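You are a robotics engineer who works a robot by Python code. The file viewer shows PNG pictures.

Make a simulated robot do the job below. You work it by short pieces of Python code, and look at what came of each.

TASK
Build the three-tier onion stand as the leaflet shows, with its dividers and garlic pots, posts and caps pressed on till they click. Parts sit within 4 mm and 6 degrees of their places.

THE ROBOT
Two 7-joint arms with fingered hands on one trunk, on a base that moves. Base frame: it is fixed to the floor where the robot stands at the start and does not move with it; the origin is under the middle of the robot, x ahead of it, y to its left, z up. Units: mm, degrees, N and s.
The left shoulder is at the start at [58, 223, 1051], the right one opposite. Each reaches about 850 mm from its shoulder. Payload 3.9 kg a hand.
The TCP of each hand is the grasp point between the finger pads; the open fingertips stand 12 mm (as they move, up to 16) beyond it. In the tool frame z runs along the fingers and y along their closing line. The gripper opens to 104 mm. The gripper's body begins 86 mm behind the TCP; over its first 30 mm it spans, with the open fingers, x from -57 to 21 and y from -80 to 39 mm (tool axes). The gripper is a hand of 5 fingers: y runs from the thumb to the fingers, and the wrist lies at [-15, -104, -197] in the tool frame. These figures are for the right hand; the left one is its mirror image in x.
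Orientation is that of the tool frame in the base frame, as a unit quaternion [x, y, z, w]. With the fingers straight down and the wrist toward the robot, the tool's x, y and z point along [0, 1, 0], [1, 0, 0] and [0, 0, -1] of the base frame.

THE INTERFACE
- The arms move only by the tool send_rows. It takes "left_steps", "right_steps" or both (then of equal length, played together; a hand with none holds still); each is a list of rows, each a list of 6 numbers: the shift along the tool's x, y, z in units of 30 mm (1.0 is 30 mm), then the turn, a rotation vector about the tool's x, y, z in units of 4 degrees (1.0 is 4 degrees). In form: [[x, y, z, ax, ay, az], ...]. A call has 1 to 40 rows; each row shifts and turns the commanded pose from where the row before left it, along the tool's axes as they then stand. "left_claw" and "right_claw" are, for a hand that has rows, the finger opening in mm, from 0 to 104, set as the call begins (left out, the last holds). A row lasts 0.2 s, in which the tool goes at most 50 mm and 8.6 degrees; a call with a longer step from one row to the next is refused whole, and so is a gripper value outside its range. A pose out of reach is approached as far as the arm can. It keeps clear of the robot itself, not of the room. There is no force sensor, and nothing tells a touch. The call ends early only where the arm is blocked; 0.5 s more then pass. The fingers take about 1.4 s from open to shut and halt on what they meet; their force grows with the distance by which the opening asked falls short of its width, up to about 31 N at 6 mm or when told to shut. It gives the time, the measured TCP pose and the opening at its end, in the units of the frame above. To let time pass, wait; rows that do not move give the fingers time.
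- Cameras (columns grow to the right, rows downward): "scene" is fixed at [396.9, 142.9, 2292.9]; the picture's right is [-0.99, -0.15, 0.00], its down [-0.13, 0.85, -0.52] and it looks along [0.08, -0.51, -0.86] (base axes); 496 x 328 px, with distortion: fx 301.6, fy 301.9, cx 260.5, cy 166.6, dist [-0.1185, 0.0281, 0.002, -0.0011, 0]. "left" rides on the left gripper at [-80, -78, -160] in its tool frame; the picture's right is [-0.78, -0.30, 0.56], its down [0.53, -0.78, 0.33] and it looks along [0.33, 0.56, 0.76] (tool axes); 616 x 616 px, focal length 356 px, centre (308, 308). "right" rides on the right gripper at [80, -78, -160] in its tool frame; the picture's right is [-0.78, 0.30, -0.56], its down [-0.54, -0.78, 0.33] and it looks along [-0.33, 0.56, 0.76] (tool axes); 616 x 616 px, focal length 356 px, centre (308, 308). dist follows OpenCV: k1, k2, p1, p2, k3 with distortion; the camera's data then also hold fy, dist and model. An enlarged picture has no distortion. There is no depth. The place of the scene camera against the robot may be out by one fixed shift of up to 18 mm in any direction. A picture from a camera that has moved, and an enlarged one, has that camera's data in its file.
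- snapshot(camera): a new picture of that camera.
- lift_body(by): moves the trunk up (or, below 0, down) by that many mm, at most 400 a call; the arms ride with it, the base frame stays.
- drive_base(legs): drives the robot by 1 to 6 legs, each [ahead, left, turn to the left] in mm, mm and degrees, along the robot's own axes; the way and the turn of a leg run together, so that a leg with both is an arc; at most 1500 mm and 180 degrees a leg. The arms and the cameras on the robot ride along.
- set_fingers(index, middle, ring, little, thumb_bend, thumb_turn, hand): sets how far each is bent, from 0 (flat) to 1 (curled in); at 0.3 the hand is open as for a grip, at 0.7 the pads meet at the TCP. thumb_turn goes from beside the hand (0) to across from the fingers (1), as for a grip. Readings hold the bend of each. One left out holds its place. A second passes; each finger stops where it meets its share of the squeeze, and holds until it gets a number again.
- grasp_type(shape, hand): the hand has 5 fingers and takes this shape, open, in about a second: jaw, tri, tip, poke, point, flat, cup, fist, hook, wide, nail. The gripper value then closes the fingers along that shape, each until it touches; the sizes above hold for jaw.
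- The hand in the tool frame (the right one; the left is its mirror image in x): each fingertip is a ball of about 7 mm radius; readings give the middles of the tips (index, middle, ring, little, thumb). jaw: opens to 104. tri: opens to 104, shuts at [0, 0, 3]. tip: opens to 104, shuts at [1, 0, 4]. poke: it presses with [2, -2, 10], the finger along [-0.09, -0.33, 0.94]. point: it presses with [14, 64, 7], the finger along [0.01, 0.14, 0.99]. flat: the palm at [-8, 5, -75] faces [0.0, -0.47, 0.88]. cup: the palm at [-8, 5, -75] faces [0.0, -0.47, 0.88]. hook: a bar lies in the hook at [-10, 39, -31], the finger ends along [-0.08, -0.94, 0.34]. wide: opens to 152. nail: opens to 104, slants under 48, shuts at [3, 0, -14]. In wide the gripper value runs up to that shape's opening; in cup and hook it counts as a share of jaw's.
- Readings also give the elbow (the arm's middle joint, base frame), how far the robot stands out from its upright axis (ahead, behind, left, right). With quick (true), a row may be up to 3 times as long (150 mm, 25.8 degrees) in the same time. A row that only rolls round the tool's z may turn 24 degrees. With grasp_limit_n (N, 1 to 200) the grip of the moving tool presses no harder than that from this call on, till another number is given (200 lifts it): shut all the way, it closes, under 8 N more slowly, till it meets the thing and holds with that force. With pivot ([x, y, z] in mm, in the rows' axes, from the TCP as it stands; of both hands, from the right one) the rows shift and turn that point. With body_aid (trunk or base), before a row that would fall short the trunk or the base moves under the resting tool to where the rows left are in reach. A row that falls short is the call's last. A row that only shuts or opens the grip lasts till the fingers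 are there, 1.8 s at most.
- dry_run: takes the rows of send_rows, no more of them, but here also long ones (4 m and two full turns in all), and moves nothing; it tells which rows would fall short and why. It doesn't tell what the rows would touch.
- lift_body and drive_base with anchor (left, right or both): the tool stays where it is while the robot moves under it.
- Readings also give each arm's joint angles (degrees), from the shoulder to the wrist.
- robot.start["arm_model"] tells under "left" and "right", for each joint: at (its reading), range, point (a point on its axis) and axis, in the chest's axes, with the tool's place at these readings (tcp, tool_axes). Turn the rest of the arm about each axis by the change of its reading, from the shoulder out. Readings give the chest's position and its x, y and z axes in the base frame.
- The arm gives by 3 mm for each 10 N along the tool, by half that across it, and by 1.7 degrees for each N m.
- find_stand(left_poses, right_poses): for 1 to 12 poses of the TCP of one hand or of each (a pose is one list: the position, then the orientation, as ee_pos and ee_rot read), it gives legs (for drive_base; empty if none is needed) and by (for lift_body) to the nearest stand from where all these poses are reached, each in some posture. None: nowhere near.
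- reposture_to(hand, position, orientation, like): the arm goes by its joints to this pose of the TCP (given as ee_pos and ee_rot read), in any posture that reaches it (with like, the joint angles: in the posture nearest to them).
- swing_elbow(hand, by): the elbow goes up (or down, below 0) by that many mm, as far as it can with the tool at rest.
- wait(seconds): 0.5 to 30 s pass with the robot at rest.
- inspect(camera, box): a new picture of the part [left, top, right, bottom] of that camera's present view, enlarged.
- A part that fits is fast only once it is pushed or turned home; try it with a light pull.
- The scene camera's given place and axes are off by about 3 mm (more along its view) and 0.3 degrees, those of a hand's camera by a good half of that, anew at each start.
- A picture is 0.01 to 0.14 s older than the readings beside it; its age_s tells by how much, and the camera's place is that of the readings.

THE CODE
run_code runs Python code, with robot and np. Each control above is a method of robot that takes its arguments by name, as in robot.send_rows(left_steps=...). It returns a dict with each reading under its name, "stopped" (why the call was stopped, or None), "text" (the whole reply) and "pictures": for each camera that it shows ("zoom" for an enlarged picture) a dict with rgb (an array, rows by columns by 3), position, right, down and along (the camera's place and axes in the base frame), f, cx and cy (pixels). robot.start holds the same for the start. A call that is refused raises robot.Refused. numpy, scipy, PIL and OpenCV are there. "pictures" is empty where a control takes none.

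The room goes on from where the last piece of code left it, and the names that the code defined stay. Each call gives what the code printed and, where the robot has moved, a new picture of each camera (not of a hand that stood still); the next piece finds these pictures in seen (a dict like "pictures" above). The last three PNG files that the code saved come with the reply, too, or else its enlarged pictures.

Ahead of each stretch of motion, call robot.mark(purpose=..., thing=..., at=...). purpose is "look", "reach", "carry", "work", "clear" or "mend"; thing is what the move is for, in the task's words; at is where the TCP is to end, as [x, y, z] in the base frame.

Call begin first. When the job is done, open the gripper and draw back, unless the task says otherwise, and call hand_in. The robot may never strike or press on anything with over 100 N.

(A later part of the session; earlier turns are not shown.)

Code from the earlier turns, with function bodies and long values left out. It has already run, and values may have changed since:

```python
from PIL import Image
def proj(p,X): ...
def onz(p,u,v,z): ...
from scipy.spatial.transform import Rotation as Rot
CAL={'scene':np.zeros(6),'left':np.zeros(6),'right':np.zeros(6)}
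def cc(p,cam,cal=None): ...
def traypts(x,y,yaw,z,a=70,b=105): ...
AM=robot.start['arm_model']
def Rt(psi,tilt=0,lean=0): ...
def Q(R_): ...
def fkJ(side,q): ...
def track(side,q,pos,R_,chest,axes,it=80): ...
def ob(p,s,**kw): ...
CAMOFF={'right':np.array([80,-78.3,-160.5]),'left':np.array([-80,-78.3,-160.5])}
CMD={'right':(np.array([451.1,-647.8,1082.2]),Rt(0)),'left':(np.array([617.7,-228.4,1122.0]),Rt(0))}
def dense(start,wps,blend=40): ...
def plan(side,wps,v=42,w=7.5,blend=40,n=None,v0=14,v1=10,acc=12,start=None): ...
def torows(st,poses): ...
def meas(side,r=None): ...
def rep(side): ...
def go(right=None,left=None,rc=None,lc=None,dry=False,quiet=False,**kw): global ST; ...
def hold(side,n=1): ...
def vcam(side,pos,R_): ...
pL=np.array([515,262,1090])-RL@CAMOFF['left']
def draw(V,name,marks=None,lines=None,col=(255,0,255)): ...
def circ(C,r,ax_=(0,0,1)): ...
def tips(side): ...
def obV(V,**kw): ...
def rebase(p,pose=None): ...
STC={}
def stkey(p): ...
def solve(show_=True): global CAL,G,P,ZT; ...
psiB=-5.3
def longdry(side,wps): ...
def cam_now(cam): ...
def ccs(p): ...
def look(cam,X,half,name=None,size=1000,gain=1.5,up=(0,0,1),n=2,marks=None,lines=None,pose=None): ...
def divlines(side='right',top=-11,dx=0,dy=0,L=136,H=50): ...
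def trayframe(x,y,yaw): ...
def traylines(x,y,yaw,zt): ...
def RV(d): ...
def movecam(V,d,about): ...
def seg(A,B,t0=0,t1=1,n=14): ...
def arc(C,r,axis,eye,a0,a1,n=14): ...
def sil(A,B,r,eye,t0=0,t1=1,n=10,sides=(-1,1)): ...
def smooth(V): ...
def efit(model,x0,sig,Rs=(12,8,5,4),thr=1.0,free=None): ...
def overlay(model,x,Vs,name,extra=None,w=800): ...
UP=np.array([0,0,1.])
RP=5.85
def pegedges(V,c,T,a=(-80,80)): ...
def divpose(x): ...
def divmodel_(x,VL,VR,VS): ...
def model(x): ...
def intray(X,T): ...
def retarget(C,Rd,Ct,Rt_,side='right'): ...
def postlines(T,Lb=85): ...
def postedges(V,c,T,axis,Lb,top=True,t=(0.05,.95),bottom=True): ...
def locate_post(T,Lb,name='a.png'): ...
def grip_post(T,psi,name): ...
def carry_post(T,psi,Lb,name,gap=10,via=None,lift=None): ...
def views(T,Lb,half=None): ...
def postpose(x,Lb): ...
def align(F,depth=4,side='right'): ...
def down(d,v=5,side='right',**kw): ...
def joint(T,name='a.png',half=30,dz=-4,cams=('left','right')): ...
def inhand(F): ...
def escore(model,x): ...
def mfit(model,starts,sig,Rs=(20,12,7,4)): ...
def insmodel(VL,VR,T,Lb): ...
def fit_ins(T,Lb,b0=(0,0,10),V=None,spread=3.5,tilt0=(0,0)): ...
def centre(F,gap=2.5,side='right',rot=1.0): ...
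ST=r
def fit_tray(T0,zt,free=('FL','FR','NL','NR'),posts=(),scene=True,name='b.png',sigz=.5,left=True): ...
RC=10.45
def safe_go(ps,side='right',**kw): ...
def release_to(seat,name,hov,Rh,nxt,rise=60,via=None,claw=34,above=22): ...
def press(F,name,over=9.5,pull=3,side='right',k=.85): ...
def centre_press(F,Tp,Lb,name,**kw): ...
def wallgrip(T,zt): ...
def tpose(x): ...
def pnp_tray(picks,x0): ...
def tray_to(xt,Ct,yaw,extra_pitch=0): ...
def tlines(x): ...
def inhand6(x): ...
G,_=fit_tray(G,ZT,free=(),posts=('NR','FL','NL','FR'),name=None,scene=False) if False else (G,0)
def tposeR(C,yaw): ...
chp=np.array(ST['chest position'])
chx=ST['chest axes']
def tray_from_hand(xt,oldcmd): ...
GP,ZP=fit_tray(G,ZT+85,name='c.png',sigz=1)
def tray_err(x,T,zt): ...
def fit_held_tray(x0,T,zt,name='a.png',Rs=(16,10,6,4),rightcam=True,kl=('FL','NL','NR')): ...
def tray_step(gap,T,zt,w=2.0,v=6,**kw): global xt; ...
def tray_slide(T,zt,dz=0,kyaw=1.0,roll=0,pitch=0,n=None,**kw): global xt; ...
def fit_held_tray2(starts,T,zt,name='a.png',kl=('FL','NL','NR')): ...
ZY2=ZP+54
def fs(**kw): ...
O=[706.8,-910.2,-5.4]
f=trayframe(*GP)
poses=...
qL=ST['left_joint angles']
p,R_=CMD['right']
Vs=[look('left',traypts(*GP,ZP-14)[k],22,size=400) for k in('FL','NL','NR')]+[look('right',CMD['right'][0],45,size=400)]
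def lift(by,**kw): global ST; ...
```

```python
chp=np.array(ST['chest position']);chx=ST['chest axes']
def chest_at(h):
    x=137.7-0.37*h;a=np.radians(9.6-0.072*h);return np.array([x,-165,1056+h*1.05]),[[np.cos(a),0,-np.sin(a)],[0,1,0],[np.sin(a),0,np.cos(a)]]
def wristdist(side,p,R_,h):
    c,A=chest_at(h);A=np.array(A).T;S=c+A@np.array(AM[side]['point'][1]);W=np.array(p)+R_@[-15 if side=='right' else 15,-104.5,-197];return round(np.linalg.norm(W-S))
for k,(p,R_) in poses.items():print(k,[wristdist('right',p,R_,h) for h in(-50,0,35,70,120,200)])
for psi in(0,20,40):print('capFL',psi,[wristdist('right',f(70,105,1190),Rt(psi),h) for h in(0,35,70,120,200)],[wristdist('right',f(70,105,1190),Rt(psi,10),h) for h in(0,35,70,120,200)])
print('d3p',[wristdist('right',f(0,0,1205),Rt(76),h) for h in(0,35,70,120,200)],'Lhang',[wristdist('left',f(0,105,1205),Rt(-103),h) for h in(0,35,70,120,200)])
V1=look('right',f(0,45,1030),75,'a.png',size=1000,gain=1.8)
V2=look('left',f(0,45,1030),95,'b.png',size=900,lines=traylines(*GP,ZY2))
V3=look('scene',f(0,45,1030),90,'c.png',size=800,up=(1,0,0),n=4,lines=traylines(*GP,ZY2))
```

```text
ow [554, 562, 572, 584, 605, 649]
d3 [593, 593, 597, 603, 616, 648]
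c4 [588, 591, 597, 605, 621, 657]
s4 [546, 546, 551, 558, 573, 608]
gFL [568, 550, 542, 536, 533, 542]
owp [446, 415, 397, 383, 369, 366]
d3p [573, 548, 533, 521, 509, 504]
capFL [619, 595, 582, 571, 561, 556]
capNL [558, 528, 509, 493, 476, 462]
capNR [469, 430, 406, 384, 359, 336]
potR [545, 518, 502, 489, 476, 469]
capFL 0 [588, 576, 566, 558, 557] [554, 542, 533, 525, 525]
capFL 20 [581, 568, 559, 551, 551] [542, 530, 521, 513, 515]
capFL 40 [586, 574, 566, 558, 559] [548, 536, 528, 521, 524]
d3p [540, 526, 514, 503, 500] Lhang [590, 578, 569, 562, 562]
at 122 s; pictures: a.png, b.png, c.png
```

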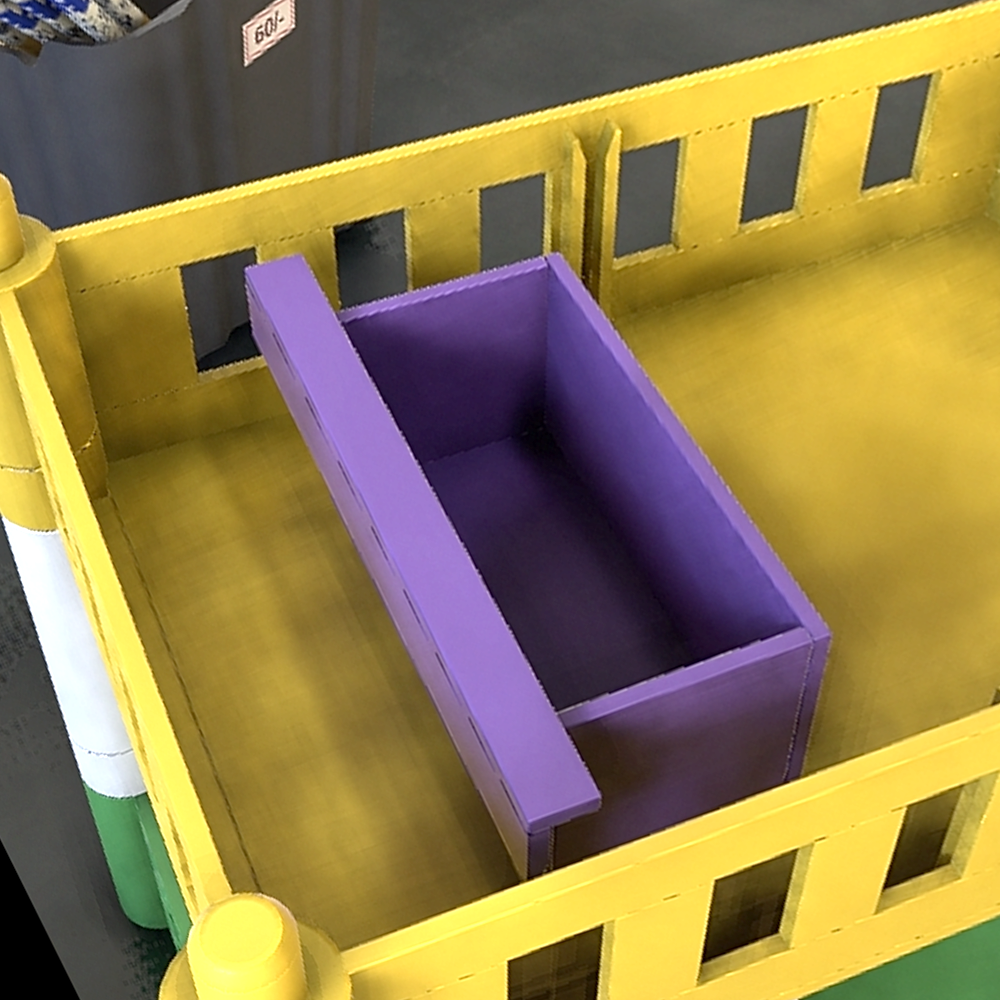

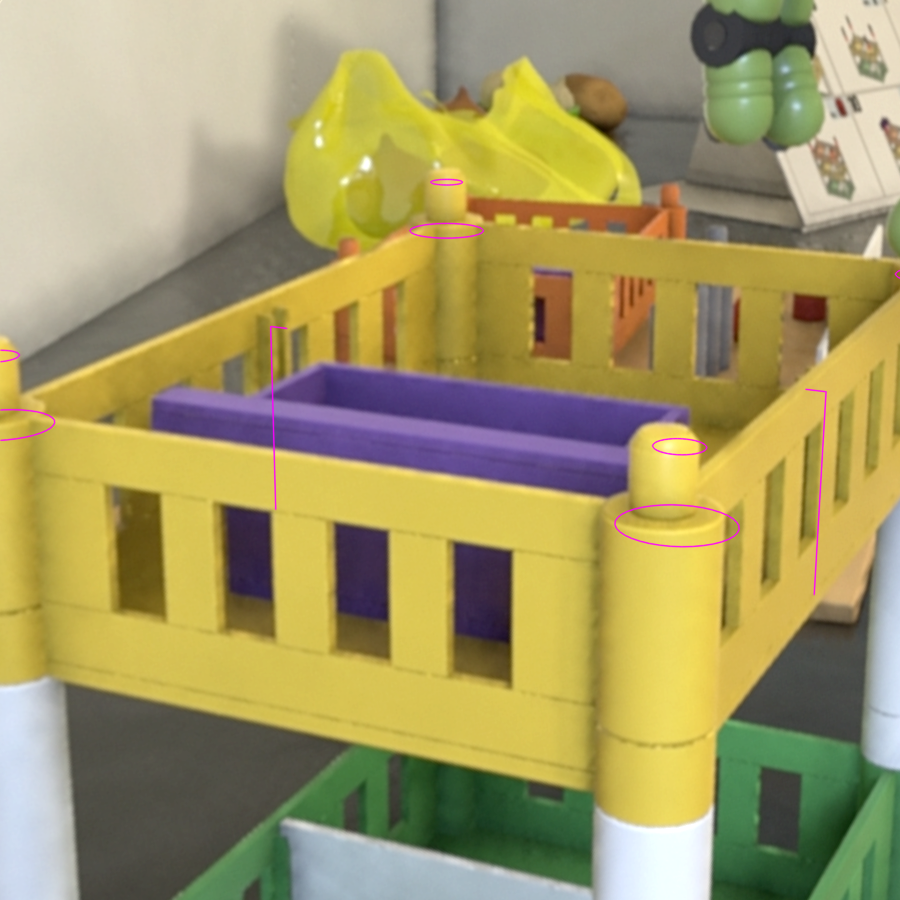

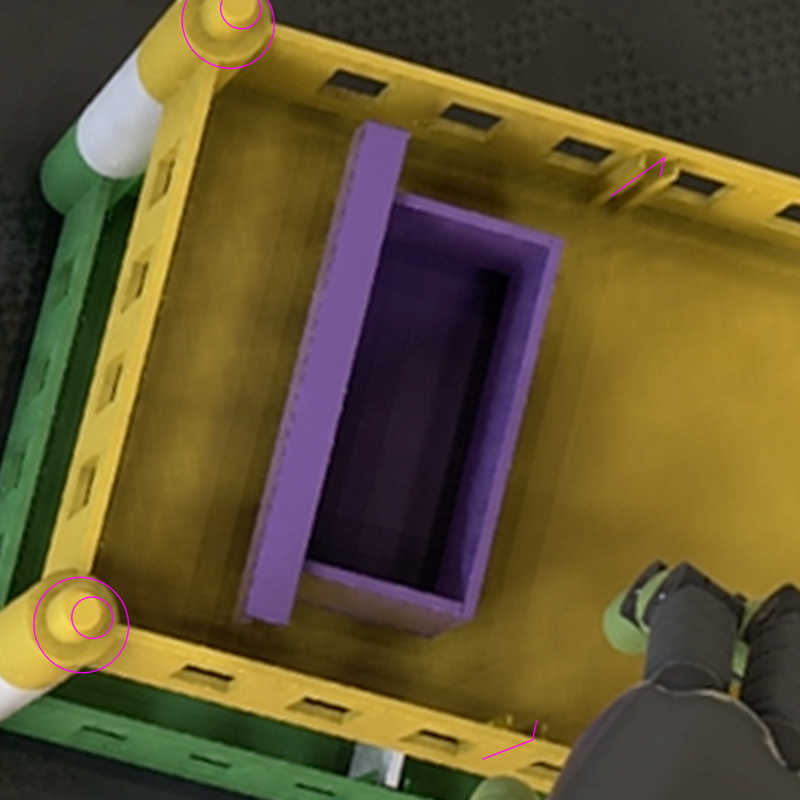

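```python
zh=ZP-14+49.2
hs=np.array([onz(V3,*uv,zh) for uv in((366,121),(409,133),(246,616),(288,625))]);hr=np.array([onz(V1,*uv,zh) for uv in((245,268),(302,256),(526,821),(601,796))])
for h in(hs,hr):print(np.array([intray(v,np.array(GP)) for v in h]).round(1).tolist())
print([intray(onz(V3,*uv,zh-3),np.array(GP)) for uv in((564,240),(472,618))])
zs=np.arange(zh-30,zh,.25);print('lip',zh-zs[np.argmin([np.linalg.norm(proj(V1,[*hr[0][:2],z])[0]-[253,336]) for z in zs])])
HC=hs.mean(0);d=hs[:2].mean(0)-hs[2:].mean(0);hyaw=np.degrees(np.arctan2(d[1],d[0]));print(HC,hyaw)
D2=np.array([518.8,-761.2,907.3])
lR=Rt(hyaw+90)
lp=plan('left',[((625,50,1125),Rt(-30,20)),(HC+[3,10,80],Rt(hyaw+75,3)),(HC+[0,0,42],lR)],blend=[50,30])
p,R_=CMD['right']
rp=plan('right',[(p+[-5,-60,22],Rt(-28,15)),((505,-400,1110),Rt(-10,3)),(D2+[0,15,80],Rt(psiB)),(D2+[0,0,30],Rt(psiB))],blend=[30,100,40],n=len(lp))
go(right=rp,left=lp,dry=True)
```

```text
[[58.0, 68.7, 1038.5], [58.0, 58.5, 1038.5], [-57.9, 69.2, 1038.5], [-57.5, 59.6, 1038.5]]
[[57.4, 65.5, 1038.5], [56.6, 55.9, 1038.5], [-57.9, 66.9, 1038.5], [-58.3, 57.0, 1038.5]]
[array([  44.6,   17.6, 1035.5]), array([ -44.8,   18.8, 1035.5])]
lip 14.75
[ 599.8 -119.7 1038.5] -13.626409112825423
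24 rows: every row is in reach
left fingertips at the last pose, as now bent (base frame): [[618.0, -64.0, 1079.0], [602.0, -59.0, 1078.0], [586.0, -54.0, 1082.0], [570.0, -53.0, 1101.0], [584.0, -176.0, 1080.0]]
right fingertips at the last pose, as now bent (base frame): [[543.0, -754.0, 934.0], [541.0, -772.0, 934.0], [509.0, -785.0, 993.0], [507.0, -796.0, 1000.0], [493.0, -759.0, 935.0]]
at 122 s; pictures: scene
```

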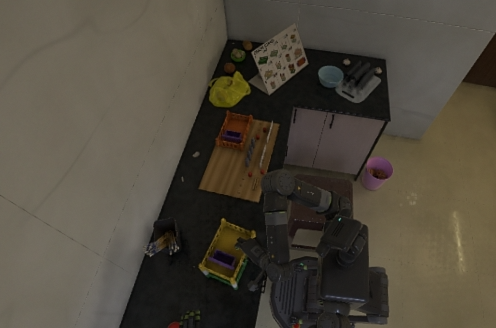

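```python
robot.mark(purpose='reach',thing='garlic pot in the yellow tray (left hand), second divider (right hand)',at=(HC+[0,0,42]).round(1).tolist())
ST=robot.grasp_type(shape='tri',hand='left')
go(right=rp,left=lp,rc=28,lc=22);print(ST['left_fingertips'])
def hooklines(C,yaw):
    g=trayframe(C[0],C[1],yaw);z=C[2]
    return [[g(58,4.9,z),g(58,-4.9,z),g(-58,-4.9,z),g(-58,4.9,z),g(58,4.9,z)],[g(44.7,-4.9,z-3),g(44.7,-45.8,z-3),g(-44.7,-45.8,z-3),g(-44.7,-4.9,z-3)]]
V1=look('left',HC+[15,0,10],65,'a.png',size=800,lines=hooklines(HC,hyaw)+traylines(*GP,ZY2),marks=tips('left'))
V2=look('right',D2+[0,10,-15],85,'b.png',size=800,lines=divlines(top=30),marks=tips('right'))
```

```text
t 128.4 24 rows
right cmd [ 518.8 -761.2  937.3] meas-cmd [0.3 0.6 2. ] rot(base) [0.0, 0.0, 0.03] w 27.3 q [125.5, 100.8, -112.8, 94.2, 85.3, -61.1, -0.9] el [116.1, -711.6, 1098.3]
left cmd [ 599.8 -119.7 1080.5] meas-cmd [-1.   0.9  0.4] rot(base) [0.1, -0.13, -0.04] w 22.2 q [129.3, 3.1, -110.1, 78.7, 104.9, -111.3, 140.1] el [423.8, 57.4, 1305.9]
[[-8.1, 17.8, 4.2], [8.2, 18.7, 4.0], [24.8, -6.5, -54.7], [36.6, -7.3, -60.7], [-0.5, -18.9, 2.9]]
at 128 s; pictures: scene, right, left, a.png, b.png
```

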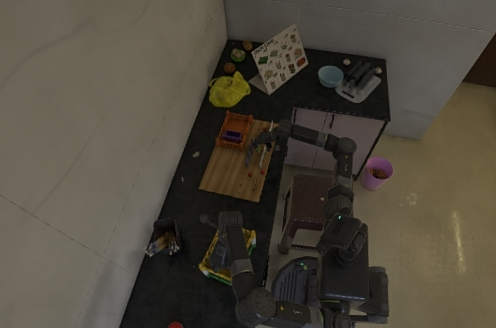

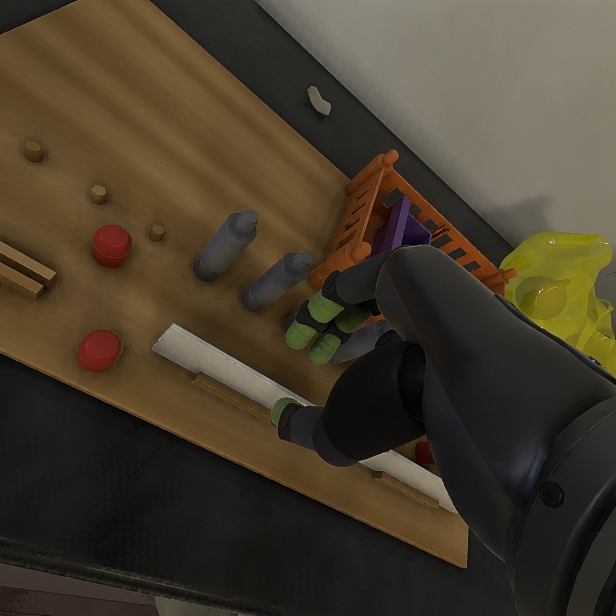

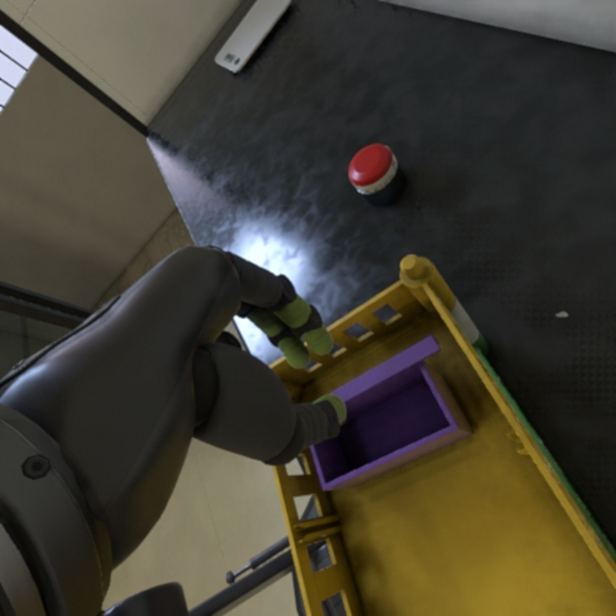

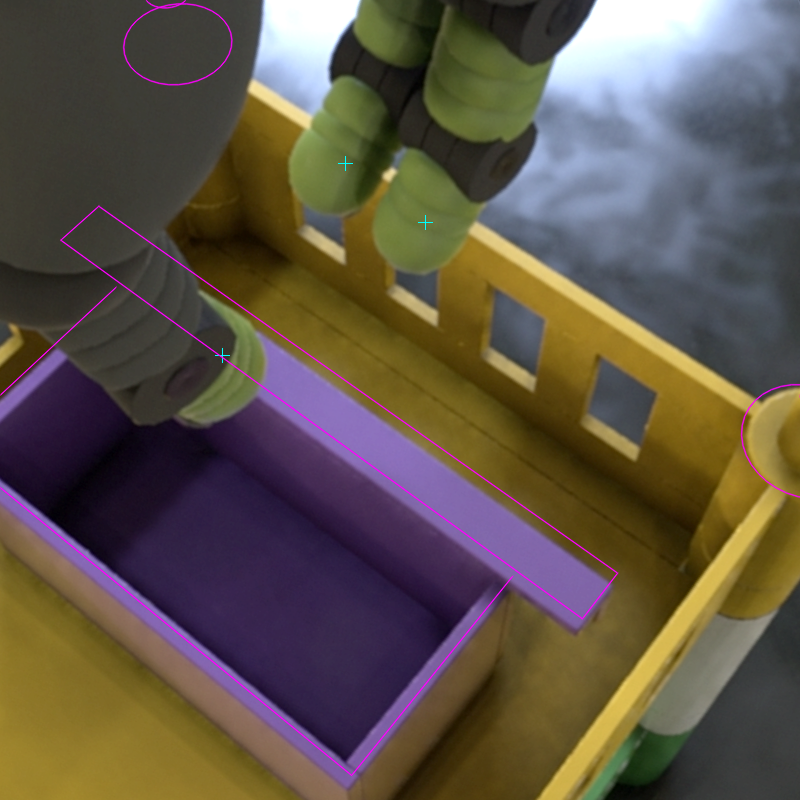

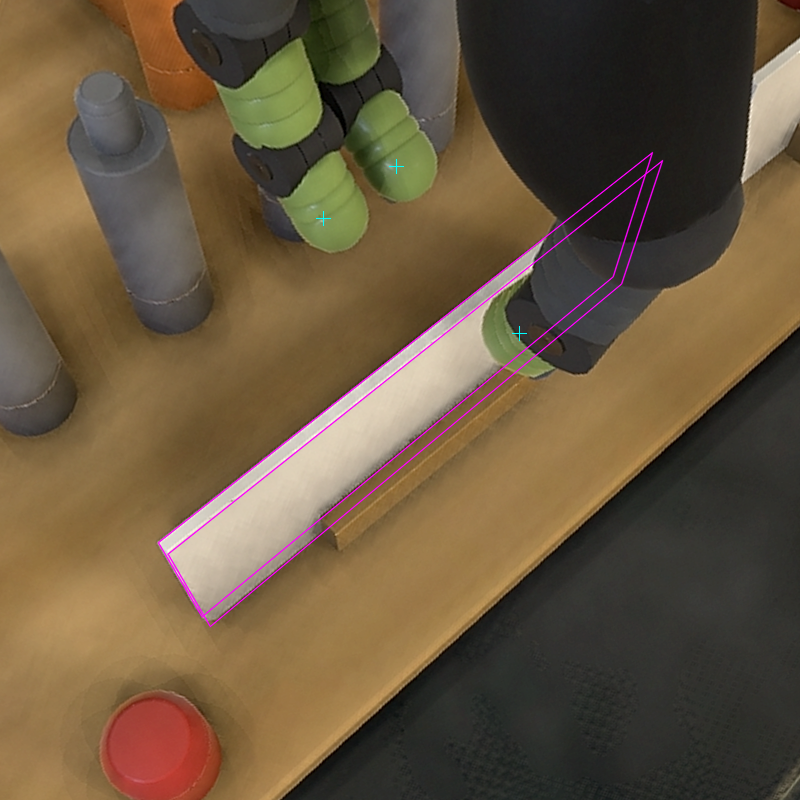

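```python
g=trayframe(HC[0],HC[1],hyaw)
dd=(onz(V1,609,587,zh)+onz(V1,577,630,zh))/2-g(58,0,zh);print(dd)
lg=HC+dd+[0,0,-4.5];gp=D2+[0,0,-11]
robot.mark(purpose='reach',thing='garlic pot (left hand), second divider (right hand)',at=gp.round(1).tolist())
go(right=plan('right',[(gp,Rt(psiB))],v=20,v1=6,n=4),left=plan('left',[(lg,lR)],v=20,v1=6,n=4))
go(right=hold('right'),left=hold('left'),rc=0,lc=0,grasp_limit_n=15,quiet=True)
print(ST['left_fingertips'],ST['left_grip_width'],ST['right_fingertips'],ST['right_grip_width'])
V1=look('left',HC+[15,0,0],55,'a.png',size=700,lines=hooklines(HC+dd,hyaw),marks=tips('left'))
```

```text
[-0.3 -2.4  0. ]
t 129.7 4 rows
right cmd [ 518.8 -761.2  896.3] meas-cmd [-2.4  0.3  0.7] rot(base) [0.08, 0.08, 0.19] w 27.3 q [122.6, 101.4, -117.5, 94.3, 85.1, -53.5, -0.9] el [114.4, -714.2, 1095.6]
left cmd [ 599.6 -122.1 1034. ] meas-cmd [-1.   0.2  2.1] rot(base) [0.1, -0.13, -0.04] w 22.2 q [128.0, 1.7, -115.3, 81.8, 106.1, -105.0, 143.6] el [428.9, 50.0, 1300.4]
[[-9.2, 10.0, 3.8], [9.6, 10.2, 4.5], [25.2, -5.3, -64.2], [36.1, -7.6, -69.0], [-0.1, -9.0, 4.2]] 5.8 [[9.6, 5.9, 2.7], [-9.9, 5.9, 3.5], [-24.9, -6.5, -61.2], [-35.8, -7.9, -67.3], [0.1, -6.4, 3.2]] 0.1
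at 132 s; pictures: scene, right, left, a.png
```

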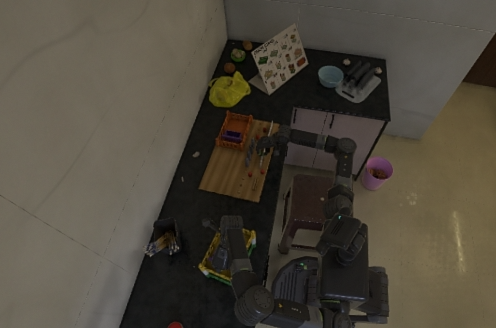

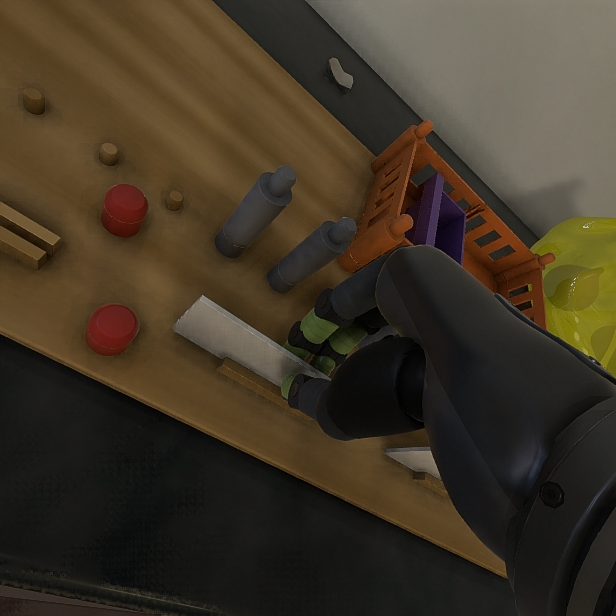

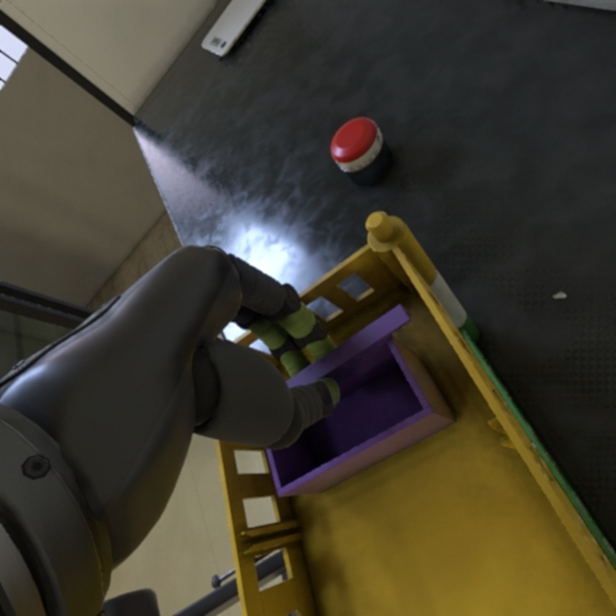

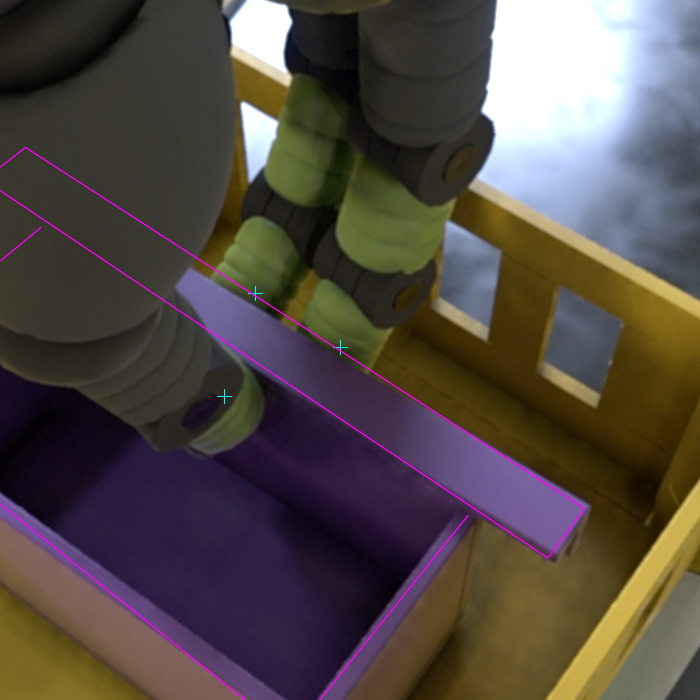

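```python
potpts=np.array([[-58,5,-4.5],[-58,5,10],[-45,-5,41],[-45,-46,41],[-45,-46,-1.5]])
for psi,tilt,cp in((-76,36,(515,262,1215)),(-70,34,(515,262,1215)),(-68,38,(515,270,1215)),(-72,40,(515,270,1215)),(-72,32,(515,270,1215))):
    RL=Rt(psi,tilt);pL=np.array(cp)-RL@CAMOFF['left'];c=vcam('left',pL,RL)
    print(psi,tilt,pL,[proj(c,list(traypts(*G,z).values())).round().astype(int).tolist() for z in(1020,1200)],track('left',[57,42,-3,76,109,-97,-50],pL,RL,chp,chx))
print(proj(c,pL+potpts@RL.T).round())
```

```text
-76 36 [ 630.8  128.4 1131.2] [[[392, 317], [430, 231], [517, 278], [526, 184]], [[297, 194], [364, 131], [411, 103], [456, 55]]] (np.float64(0.0), array([ 68.,  49., -18.,  74., 119., -92., -49.]), array([ 357.,  305., 1045.]))
-70 34 [ 643.1  144.  1125.7] [[[414, 286], [458, 196], [549, 247], [567, 145]], [[320, 157], [392, 87], [445, 54], [499, -3]]] (np.float64(0.0), array([ 68.,  51., -18.,  74., 115., -89., -47.]), array([ 350.,  312., 1047.]))
-68 38 [ 649.3  151.1 1136.7] [[[440, 297], [487, 209], [582, 261], [603, 159]], [[349, 168], [422, 102], [477, 69], [533, 13]]] (np.float64(0.0), array([ 66.,  49., -13.,  73., 115., -88., -47.]), array([ 352.,  308., 1040.]))
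-72 40 [ 641.5  139.6 1142.4] [[[427, 322], [469, 236], [561, 286], [575, 190]], [[336, 196], [404, 135], [455, 106], [504, 57]]] (np.float64(0.0), array([ 66.,  48., -13.,  73., 117., -90., -47.]), array([ 358.,  302., 1038.]))
-72 32 [ 637.9  150.7 1120.4] [[[398, 278], [438, 191], [524, 237], [540, 140]], [[303, 152], [372, 84], [423, 51], [473, -3]]] (np.float64(0.0), array([ 70.,  52., -21.,  73., 117., -91., -49.]), array([ 348.,  316., 1055.]))
[[401. 305.]
 [412. 314.]
 [418. 357.]
 [455. 425.]
 [431. 417.]]
at 132 s; pictures: none, as the robot has not moved
```

```python
RL=Rt(-71,36);pL=np.array([515,270,1215])-RL@CAMOFF['left']
lp=plan('left',[(lg+[0,0,45],lR),(lg+[3,15,100],Rt(hyaw+68,3)),((630,70,1150),Rt(-30,22)),(pL,RL)],blend=[15,35,40],v0=8)
psiD=GP[2]+90
rp=plan('right',[(gp+[0,0,90],Rt(psiB)),((520,-600,1080),Rt(5)),((560,-380,1135),Rt(45)),((GP[0],GP[1]-10,1125),Rt(psiD)),((GP[0],GP[1],1090),Rt(psiD))],blend=[45,80,80,30],v0=8,n=len(lp)+2)
r=go(right=rp,left=lp,dry=True)
if 'every row' in r['text']:
    robot.mark(purpose='carry',thing='second divider (right hand), garlic pot held aside (left hand)',at=[round(GP[0]),round(GP[1]),1090])
    go(right=rp,left=lp);print(ST['left_fingertips'],ST['right_fingertips'])
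    V1=look('left',[GP[0],GP[1],1050],140,'a.png',lines=divlines(dy=-.5)+traylines(*GP,ZY2))
    V2=look('right',CMD['right'][0]+[-30,5,-35],75,'b.png',lines=divlines(dy=-.5)+traylines(*GP,ZY2))
```

```text
26 rows: every row is in reach
left fingertips at the last pose, as now bent (base frame): [[636.0, 135.0, 1135.0], [653.0, 141.0, 1135.0], [651.0, 196.0, 1181.0], [660.0, 203.0, 1184.0], [639.0, 153.0, 1125.0]]
right fingertips at the last pose, as now bent (base frame): [[578.0, -174.0, 1088.0], [597.0, -179.0, 1087.0], [608.0, -195.0, 1152.0], [619.0, -199.0, 1158.0], [584.0, -189.0, 1088.0]]
t 138.2 26 rows
right cmd [ 585.  -181.9 1090. ] meas-cmd [-0.  -1.4  1.7] rot(base) [-0.01, -0.11, -0.31] w 0.1 q [118.0, 31.7, -93.6, 92.8, 120.3, -61.9, -16.5] el [416.6, -544.9, 1238.9]
left cmd [ 642.   147.  1131.2] meas-cmd [-0.5  0.4 -0.5] rot(base) [-0.14, 0.05, -0.15] w 5.0 q [102.8, 66.9, -82.7, 72.8, 154.7, -71.8, -66.9] el [296.5, 351.5, 1151.8]
[[-9.1, 9.8, 2.8], [9.6, 10.2, 4.5], [25.1, -4.0, -66.2], [37.4, -6.2, -69.8], [1.3, -10.2, 2.3]] [[9.6, 5.9, 2.7], [-9.9, 5.9, 3.5], [-24.9, -3.6, -65.2], [-37.3, -5.6, -71.0], [-0.6, -6.4, 3.1]]
at 138 s; pictures: scene, right, left, a.png, b.png
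```

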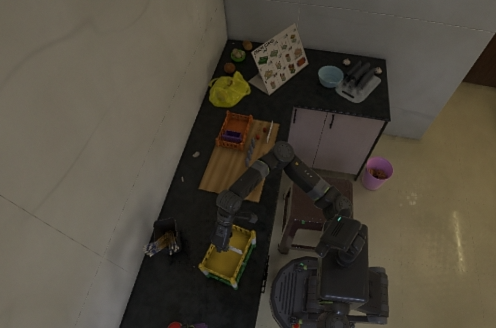

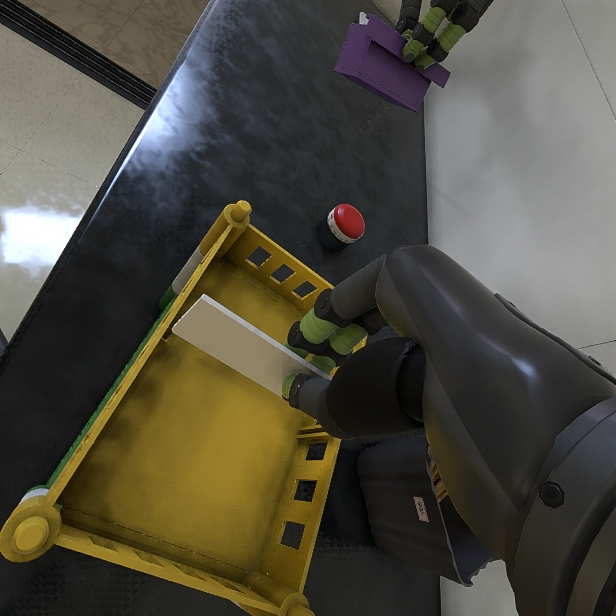

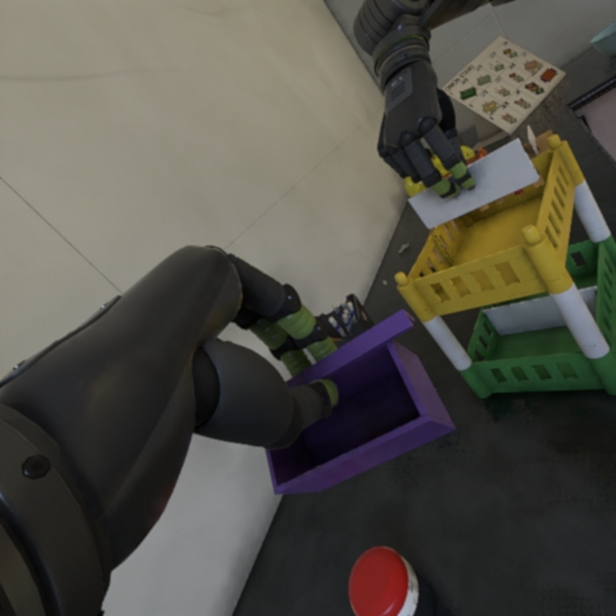

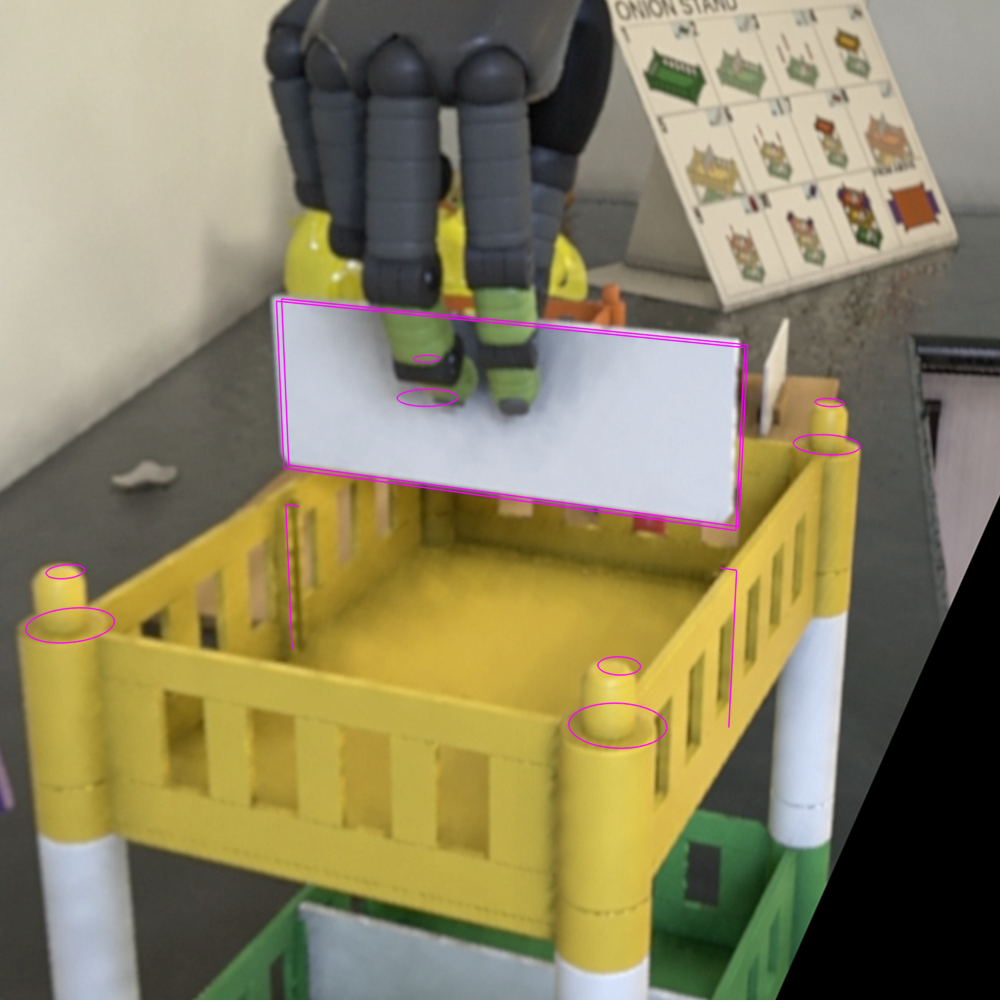

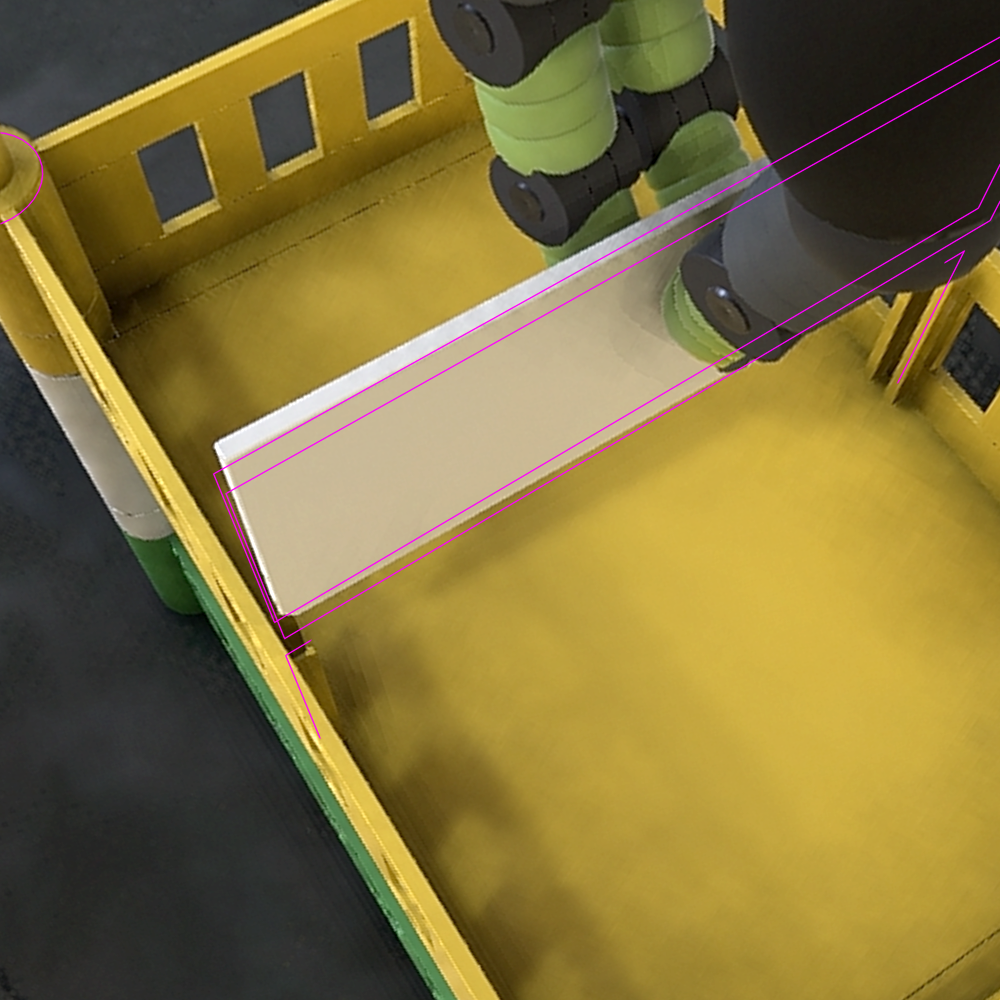

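```python
WC={}
def ccs(p):
    c=CAL[p['cam']]+(STC.get(stkey(p),0) if p['cam']!='scene' else 0);q=cc(p,p['cam'],{p['cam']:c})
    if p['cam']!='scene':
        for d,about in WC.get(stkey(p),[]):q=movecam(q,d,about)
    return q
def calib(T0,zt,kl=('FL','NL','NR'),ks=('FL','NL','NR'),name='c.png',camsig=(1.5,1.5,1.5,.25,.25,.25),sigz=.4,walls=True,store=True):
    pts=traypts(*T0,zt)
    VL={k:look('left',pts[k]-[0,0,25],36,size=400,n=1) for k in kl}
    VS={k:look('scene',pts[k]-[0,0,12],30,size=300,up=(1,0,0),n=3) for k in ks}
    for V in VS.values():V['sig']=2
    about=list(VL.values())[0]['position']
    def m(x):
        pp=traypts(T0[0]+x[0],T0[1]+x[1],T0[2]+x[2],zt+x[3]);E=[]
        for k,V in VL.items():
            c=movecam(V,x[4:10],about);e=c['position'];T=pp[k]
            L=sil(T-13*UP,T-5*UP,RP,e,n=5)+[arc(T-14*UP,RC,UP,e,-80,80,8),arc(T-.2*UP,3.9,UP,e,130,230,4)]
            if k!='FR':L+=sil(T-55*UP,T-17*UP,RC,e,n=8,sides=((-1,) if k=='FL' else (1,)) if walls else (-1,1))
            E+=[(V,c,l) for l in L]
        for k,V in VS.items():E+=[(V,V,arc(pp[k]-14*UP,RC,UP,V['position'],100,260,14))]
        return E
    x,cv_=mfit(m,[np.r_[d,0,0,0,0,0,0,0,0] for d in((0,0),(1.5,0),(-1.5,0),(0,1.5),(0,-1.5))],np.r_[2,2,.7,sigz,camsig],Rs=(16,10,6,4))
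    print('stand',x[:4].round(2).tolist(),'left cam',x[4:].round(2).tolist())
    if name:overlay(m,x,list(VL.values())+list(VS.values()),name,w=250)
    if store:WC.setdefault(stkey(list(VL.values())[0]['src']),[]).append((x[4:10],about))
    return [T0[0]+x[0],T0[1]+x[1],T0[2]+x[2]],zt+x[3]
GY,ZY2=calib(GP,ZY2)
def fit_div(T,zt,x0=None):
    VL=look('left',CMD['right'][0]+[0,0,-35],110);VR=look('right',CMD['right'][0]+[-30,5,-35],75);VS=look('scene',CMD['right'][0]+[0,0,-35],140,up=(1,0,0),n=3)
    pts=traypts(*T,zt);Vp={k:look('right',pts[k]-[0,0,10],22,size=500) for k in('NL','NR')}
    Vr=look('right',trayframe(*T)(66,0,zt-42),30,size=500);f=trayframe(*T)
    def model(x):
        E=divmodel_(x,VL,VR,None)
        for k,V in Vp.items():
            c=movecam(V,x[6:12],CMD['right'][0]);E+=pegedges(V,c,pts[k],(-170,170) if k=='NR' else (-80,80))
        return E
    S=[np.r_[dx,0,0,3,0,yw,cx,cy,0,0,0,0,136,50] for dx,yw,cx,cy in((0,0,0,0),(0,2.5,0,0),(0,-2.5,0,0),(-1,2.5,1,-1),(1,-2.5,-2,1),(0,2.5,-1.5,1.5))]
    x,cv_=mfit(model,S,[3,3,3,4,3,3,2,2,2,.15,.15,.15,.2,.2],Rs=(26,16,10,6,4))
    print(x.round(2).tolist());C,Rd=divpose(x)
    for a in(1,-1):print([intray(C+Rd@[a*x[12]/2,0,b*x[13]/2],np.array(T)) for b in(1,-1)])
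    overlay(model,x,[VL,VR],'a.png',w=700);overlay(model,x,list(Vp.values()),'b.png',w=300);return C,Rd
C,Rd=fit_div(GY,ZY2)
```

```text
scores [864, 864, 864, 864, 677]
fit: edges found 97%, median 0.5 px
stand [0.3, 1.81, -0.59, 0.27] left cam [-0.15, 0.62, -0.58, -0.1, 0.03, -0.05]
scores [1334, 1334, 1334, 1334, 1334, 1334]
fit: edges found 99%, median 0.4 px
[-0.78, 0.43, -1.63, 1.38, 0.53, 1.39, -0.63, 0.01, 1.27, -0.03, -0.13, -0.35, 136.0, 50.11]
[array([ -67.3,   -1. , 1053.2]), array([ -66.8,    0.2, 1103.3])]
[array([  68.7,   -2.9, 1052. ]), array([  69.1,   -1.7, 1102.1])]
at 138 s; pictures: c.png, a.png, b.png
```

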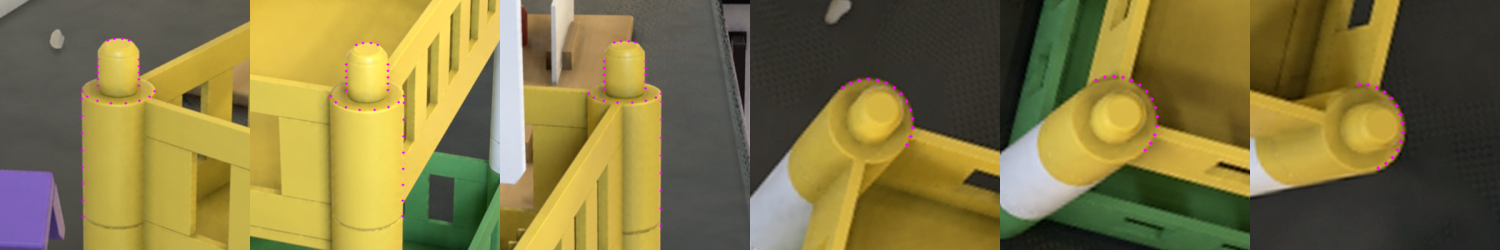

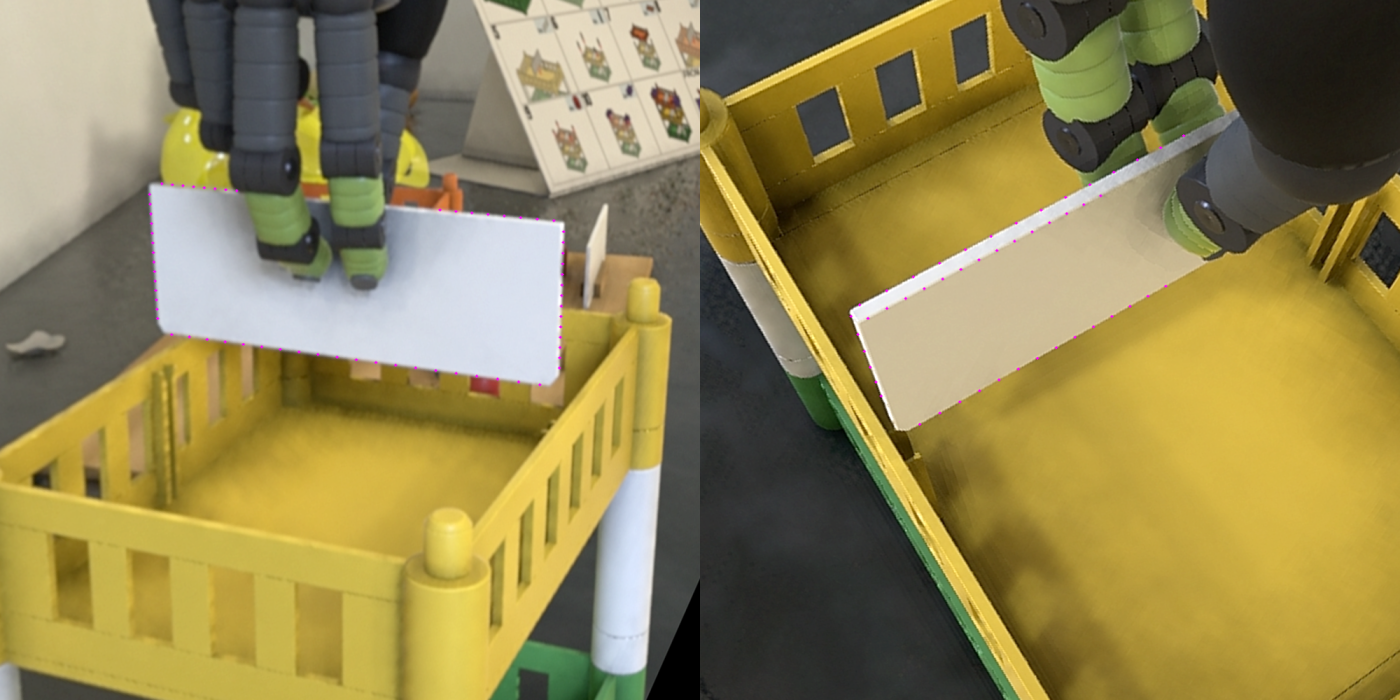

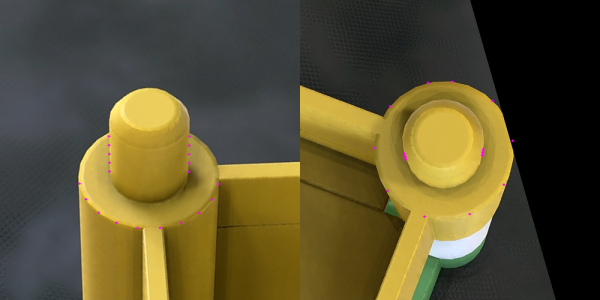

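```python
def div_enter(C,Rd,T,zt,name):
    tp,tR=retarget(C,Rd,np.array([T[0],T[1],zt-14+3+25]),Rt(T[2]+90))
    robot.mark(purpose='carry',thing=name,at=(tp-[0,0,54]).round(1).tolist())
    safe_go(plan('right',[(tp,tR),(tp-[0,0,15],tR)],v=6,w=2,blend=1,v0=4,v1=5))
    V1=look('left',[T[0],T[1],zt-12],90,size=700);V2=look('right',trayframe(*T)(-45,0,zt-12),45,size=700)
    Image.fromarray(np.concatenate([draw(V1,None),draw(V2,None)],1)).save('a.png')
div_enter(C,Rd,GY,ZY2,'second divider')
```

```text
t 139.4 4 rows
right cmd [ 584.3 -180.6 1068.9] meas-cmd [0.  1.4 1.5] rot(base) [0.08, 0.0, -0.18] w 0.1 q [115.4, 33.0, -93.8, 95.3, 118.3, -58.8, -17.3] el [416.1, -549.9, 1229.4]
at 139 s; pictures: scene, right, a.png
```

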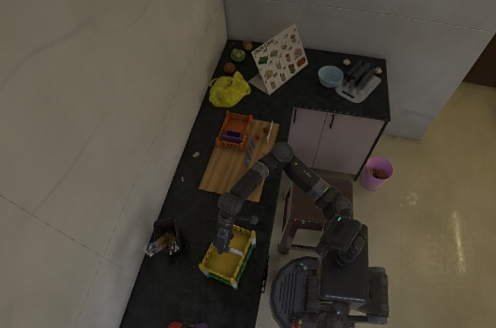

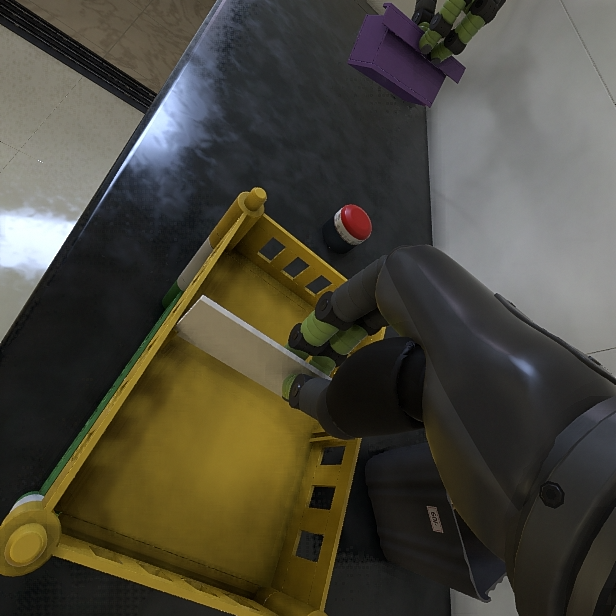

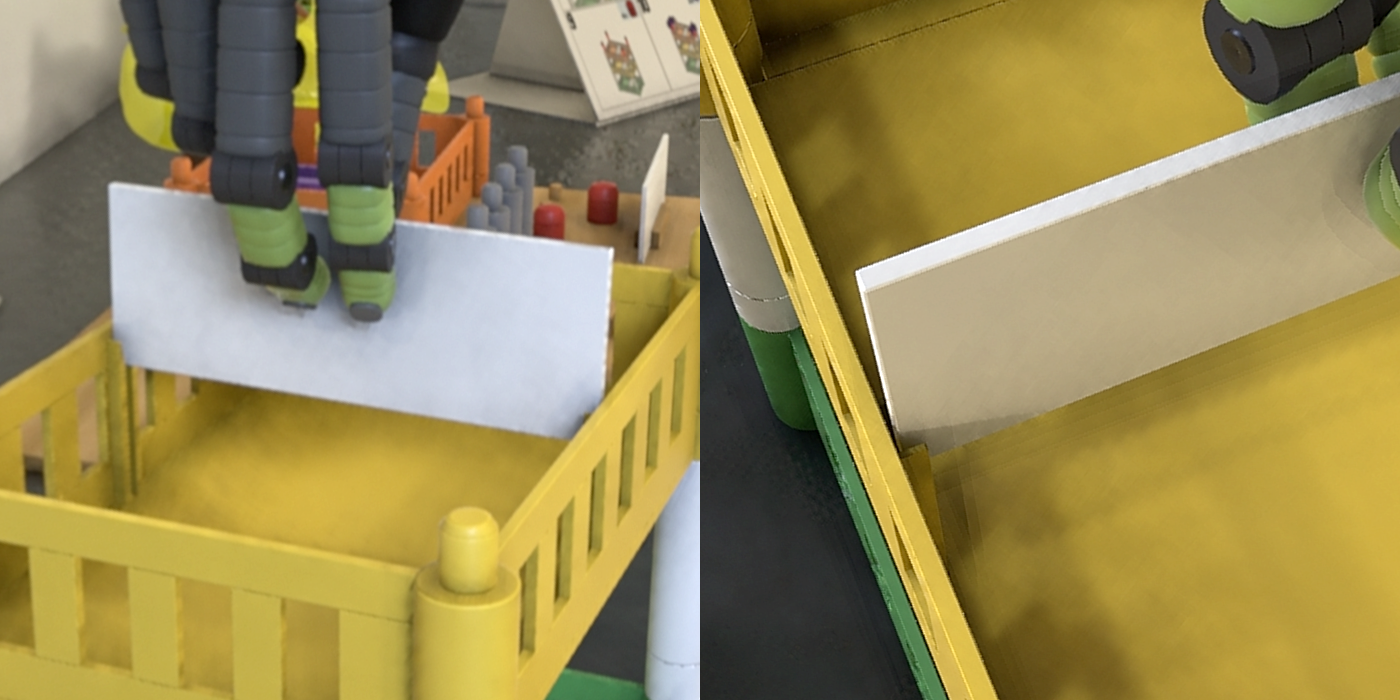

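```python
p,R_=CMD['right']
go(right=plan('right',[(p-[0,0,39.5],R_)],v=11,v0=8,v1=4))
ZS=936.5
SP={k:np.array([597.9-3.85*i,-703.1-42.85*i,ZS]) for i,k in enumerate(('s1','s2','s3','s4'))}
V1=look('left',[GY[0],GY[1],ZY2-30],110,'b.png',size=700,lines=traylines(*GY,ZY2))
if abs(meas('right')[0][2]-CMD['right'][0][2])<4:
    release_to(None,'second divider',SP['s1']+[0,0,22],Rt(psiB),'first grey post',rise=60,via=[((585,-380,1105),Rt(40))],above=35)
    T=locate_post(SP['s1'],65,'c.png')
    V1=look('left',[GY[0],GY[1],ZY2-30],110,'a.png',size=700,lines=traylines(*GY,ZY2))
```

```text
t 140.5 4 rows
right cmd [ 584.3 -180.6 1029.4] meas-cmd [ 1.7 -0.6  2.4] rot(base) [0.08, 0.0, -0.18] w 0.1 q [112.5, 33.7, -96.6, 98.0, 115.2, -54.2, -17.2] el [421.4, -555.7, 1214.6]
t 147.3 19 rows
right cmd [ 597.9 -703.1  958.5] meas-cmd [-0.8 -0.6  0.9] rot(base) [0.01, 0.16, 0.19] w 31.6 q [118.6, 86.3, -110.0, 91.4, 84.5, -57.7, 11.8] el [189.2, -715.6, 1134.0]
fit: edges found 100%, median 0.5 px
post offset [0.8 0.8 1.2]
at 147 s; pictures: scene, right, b.png, c.png, a.png
```

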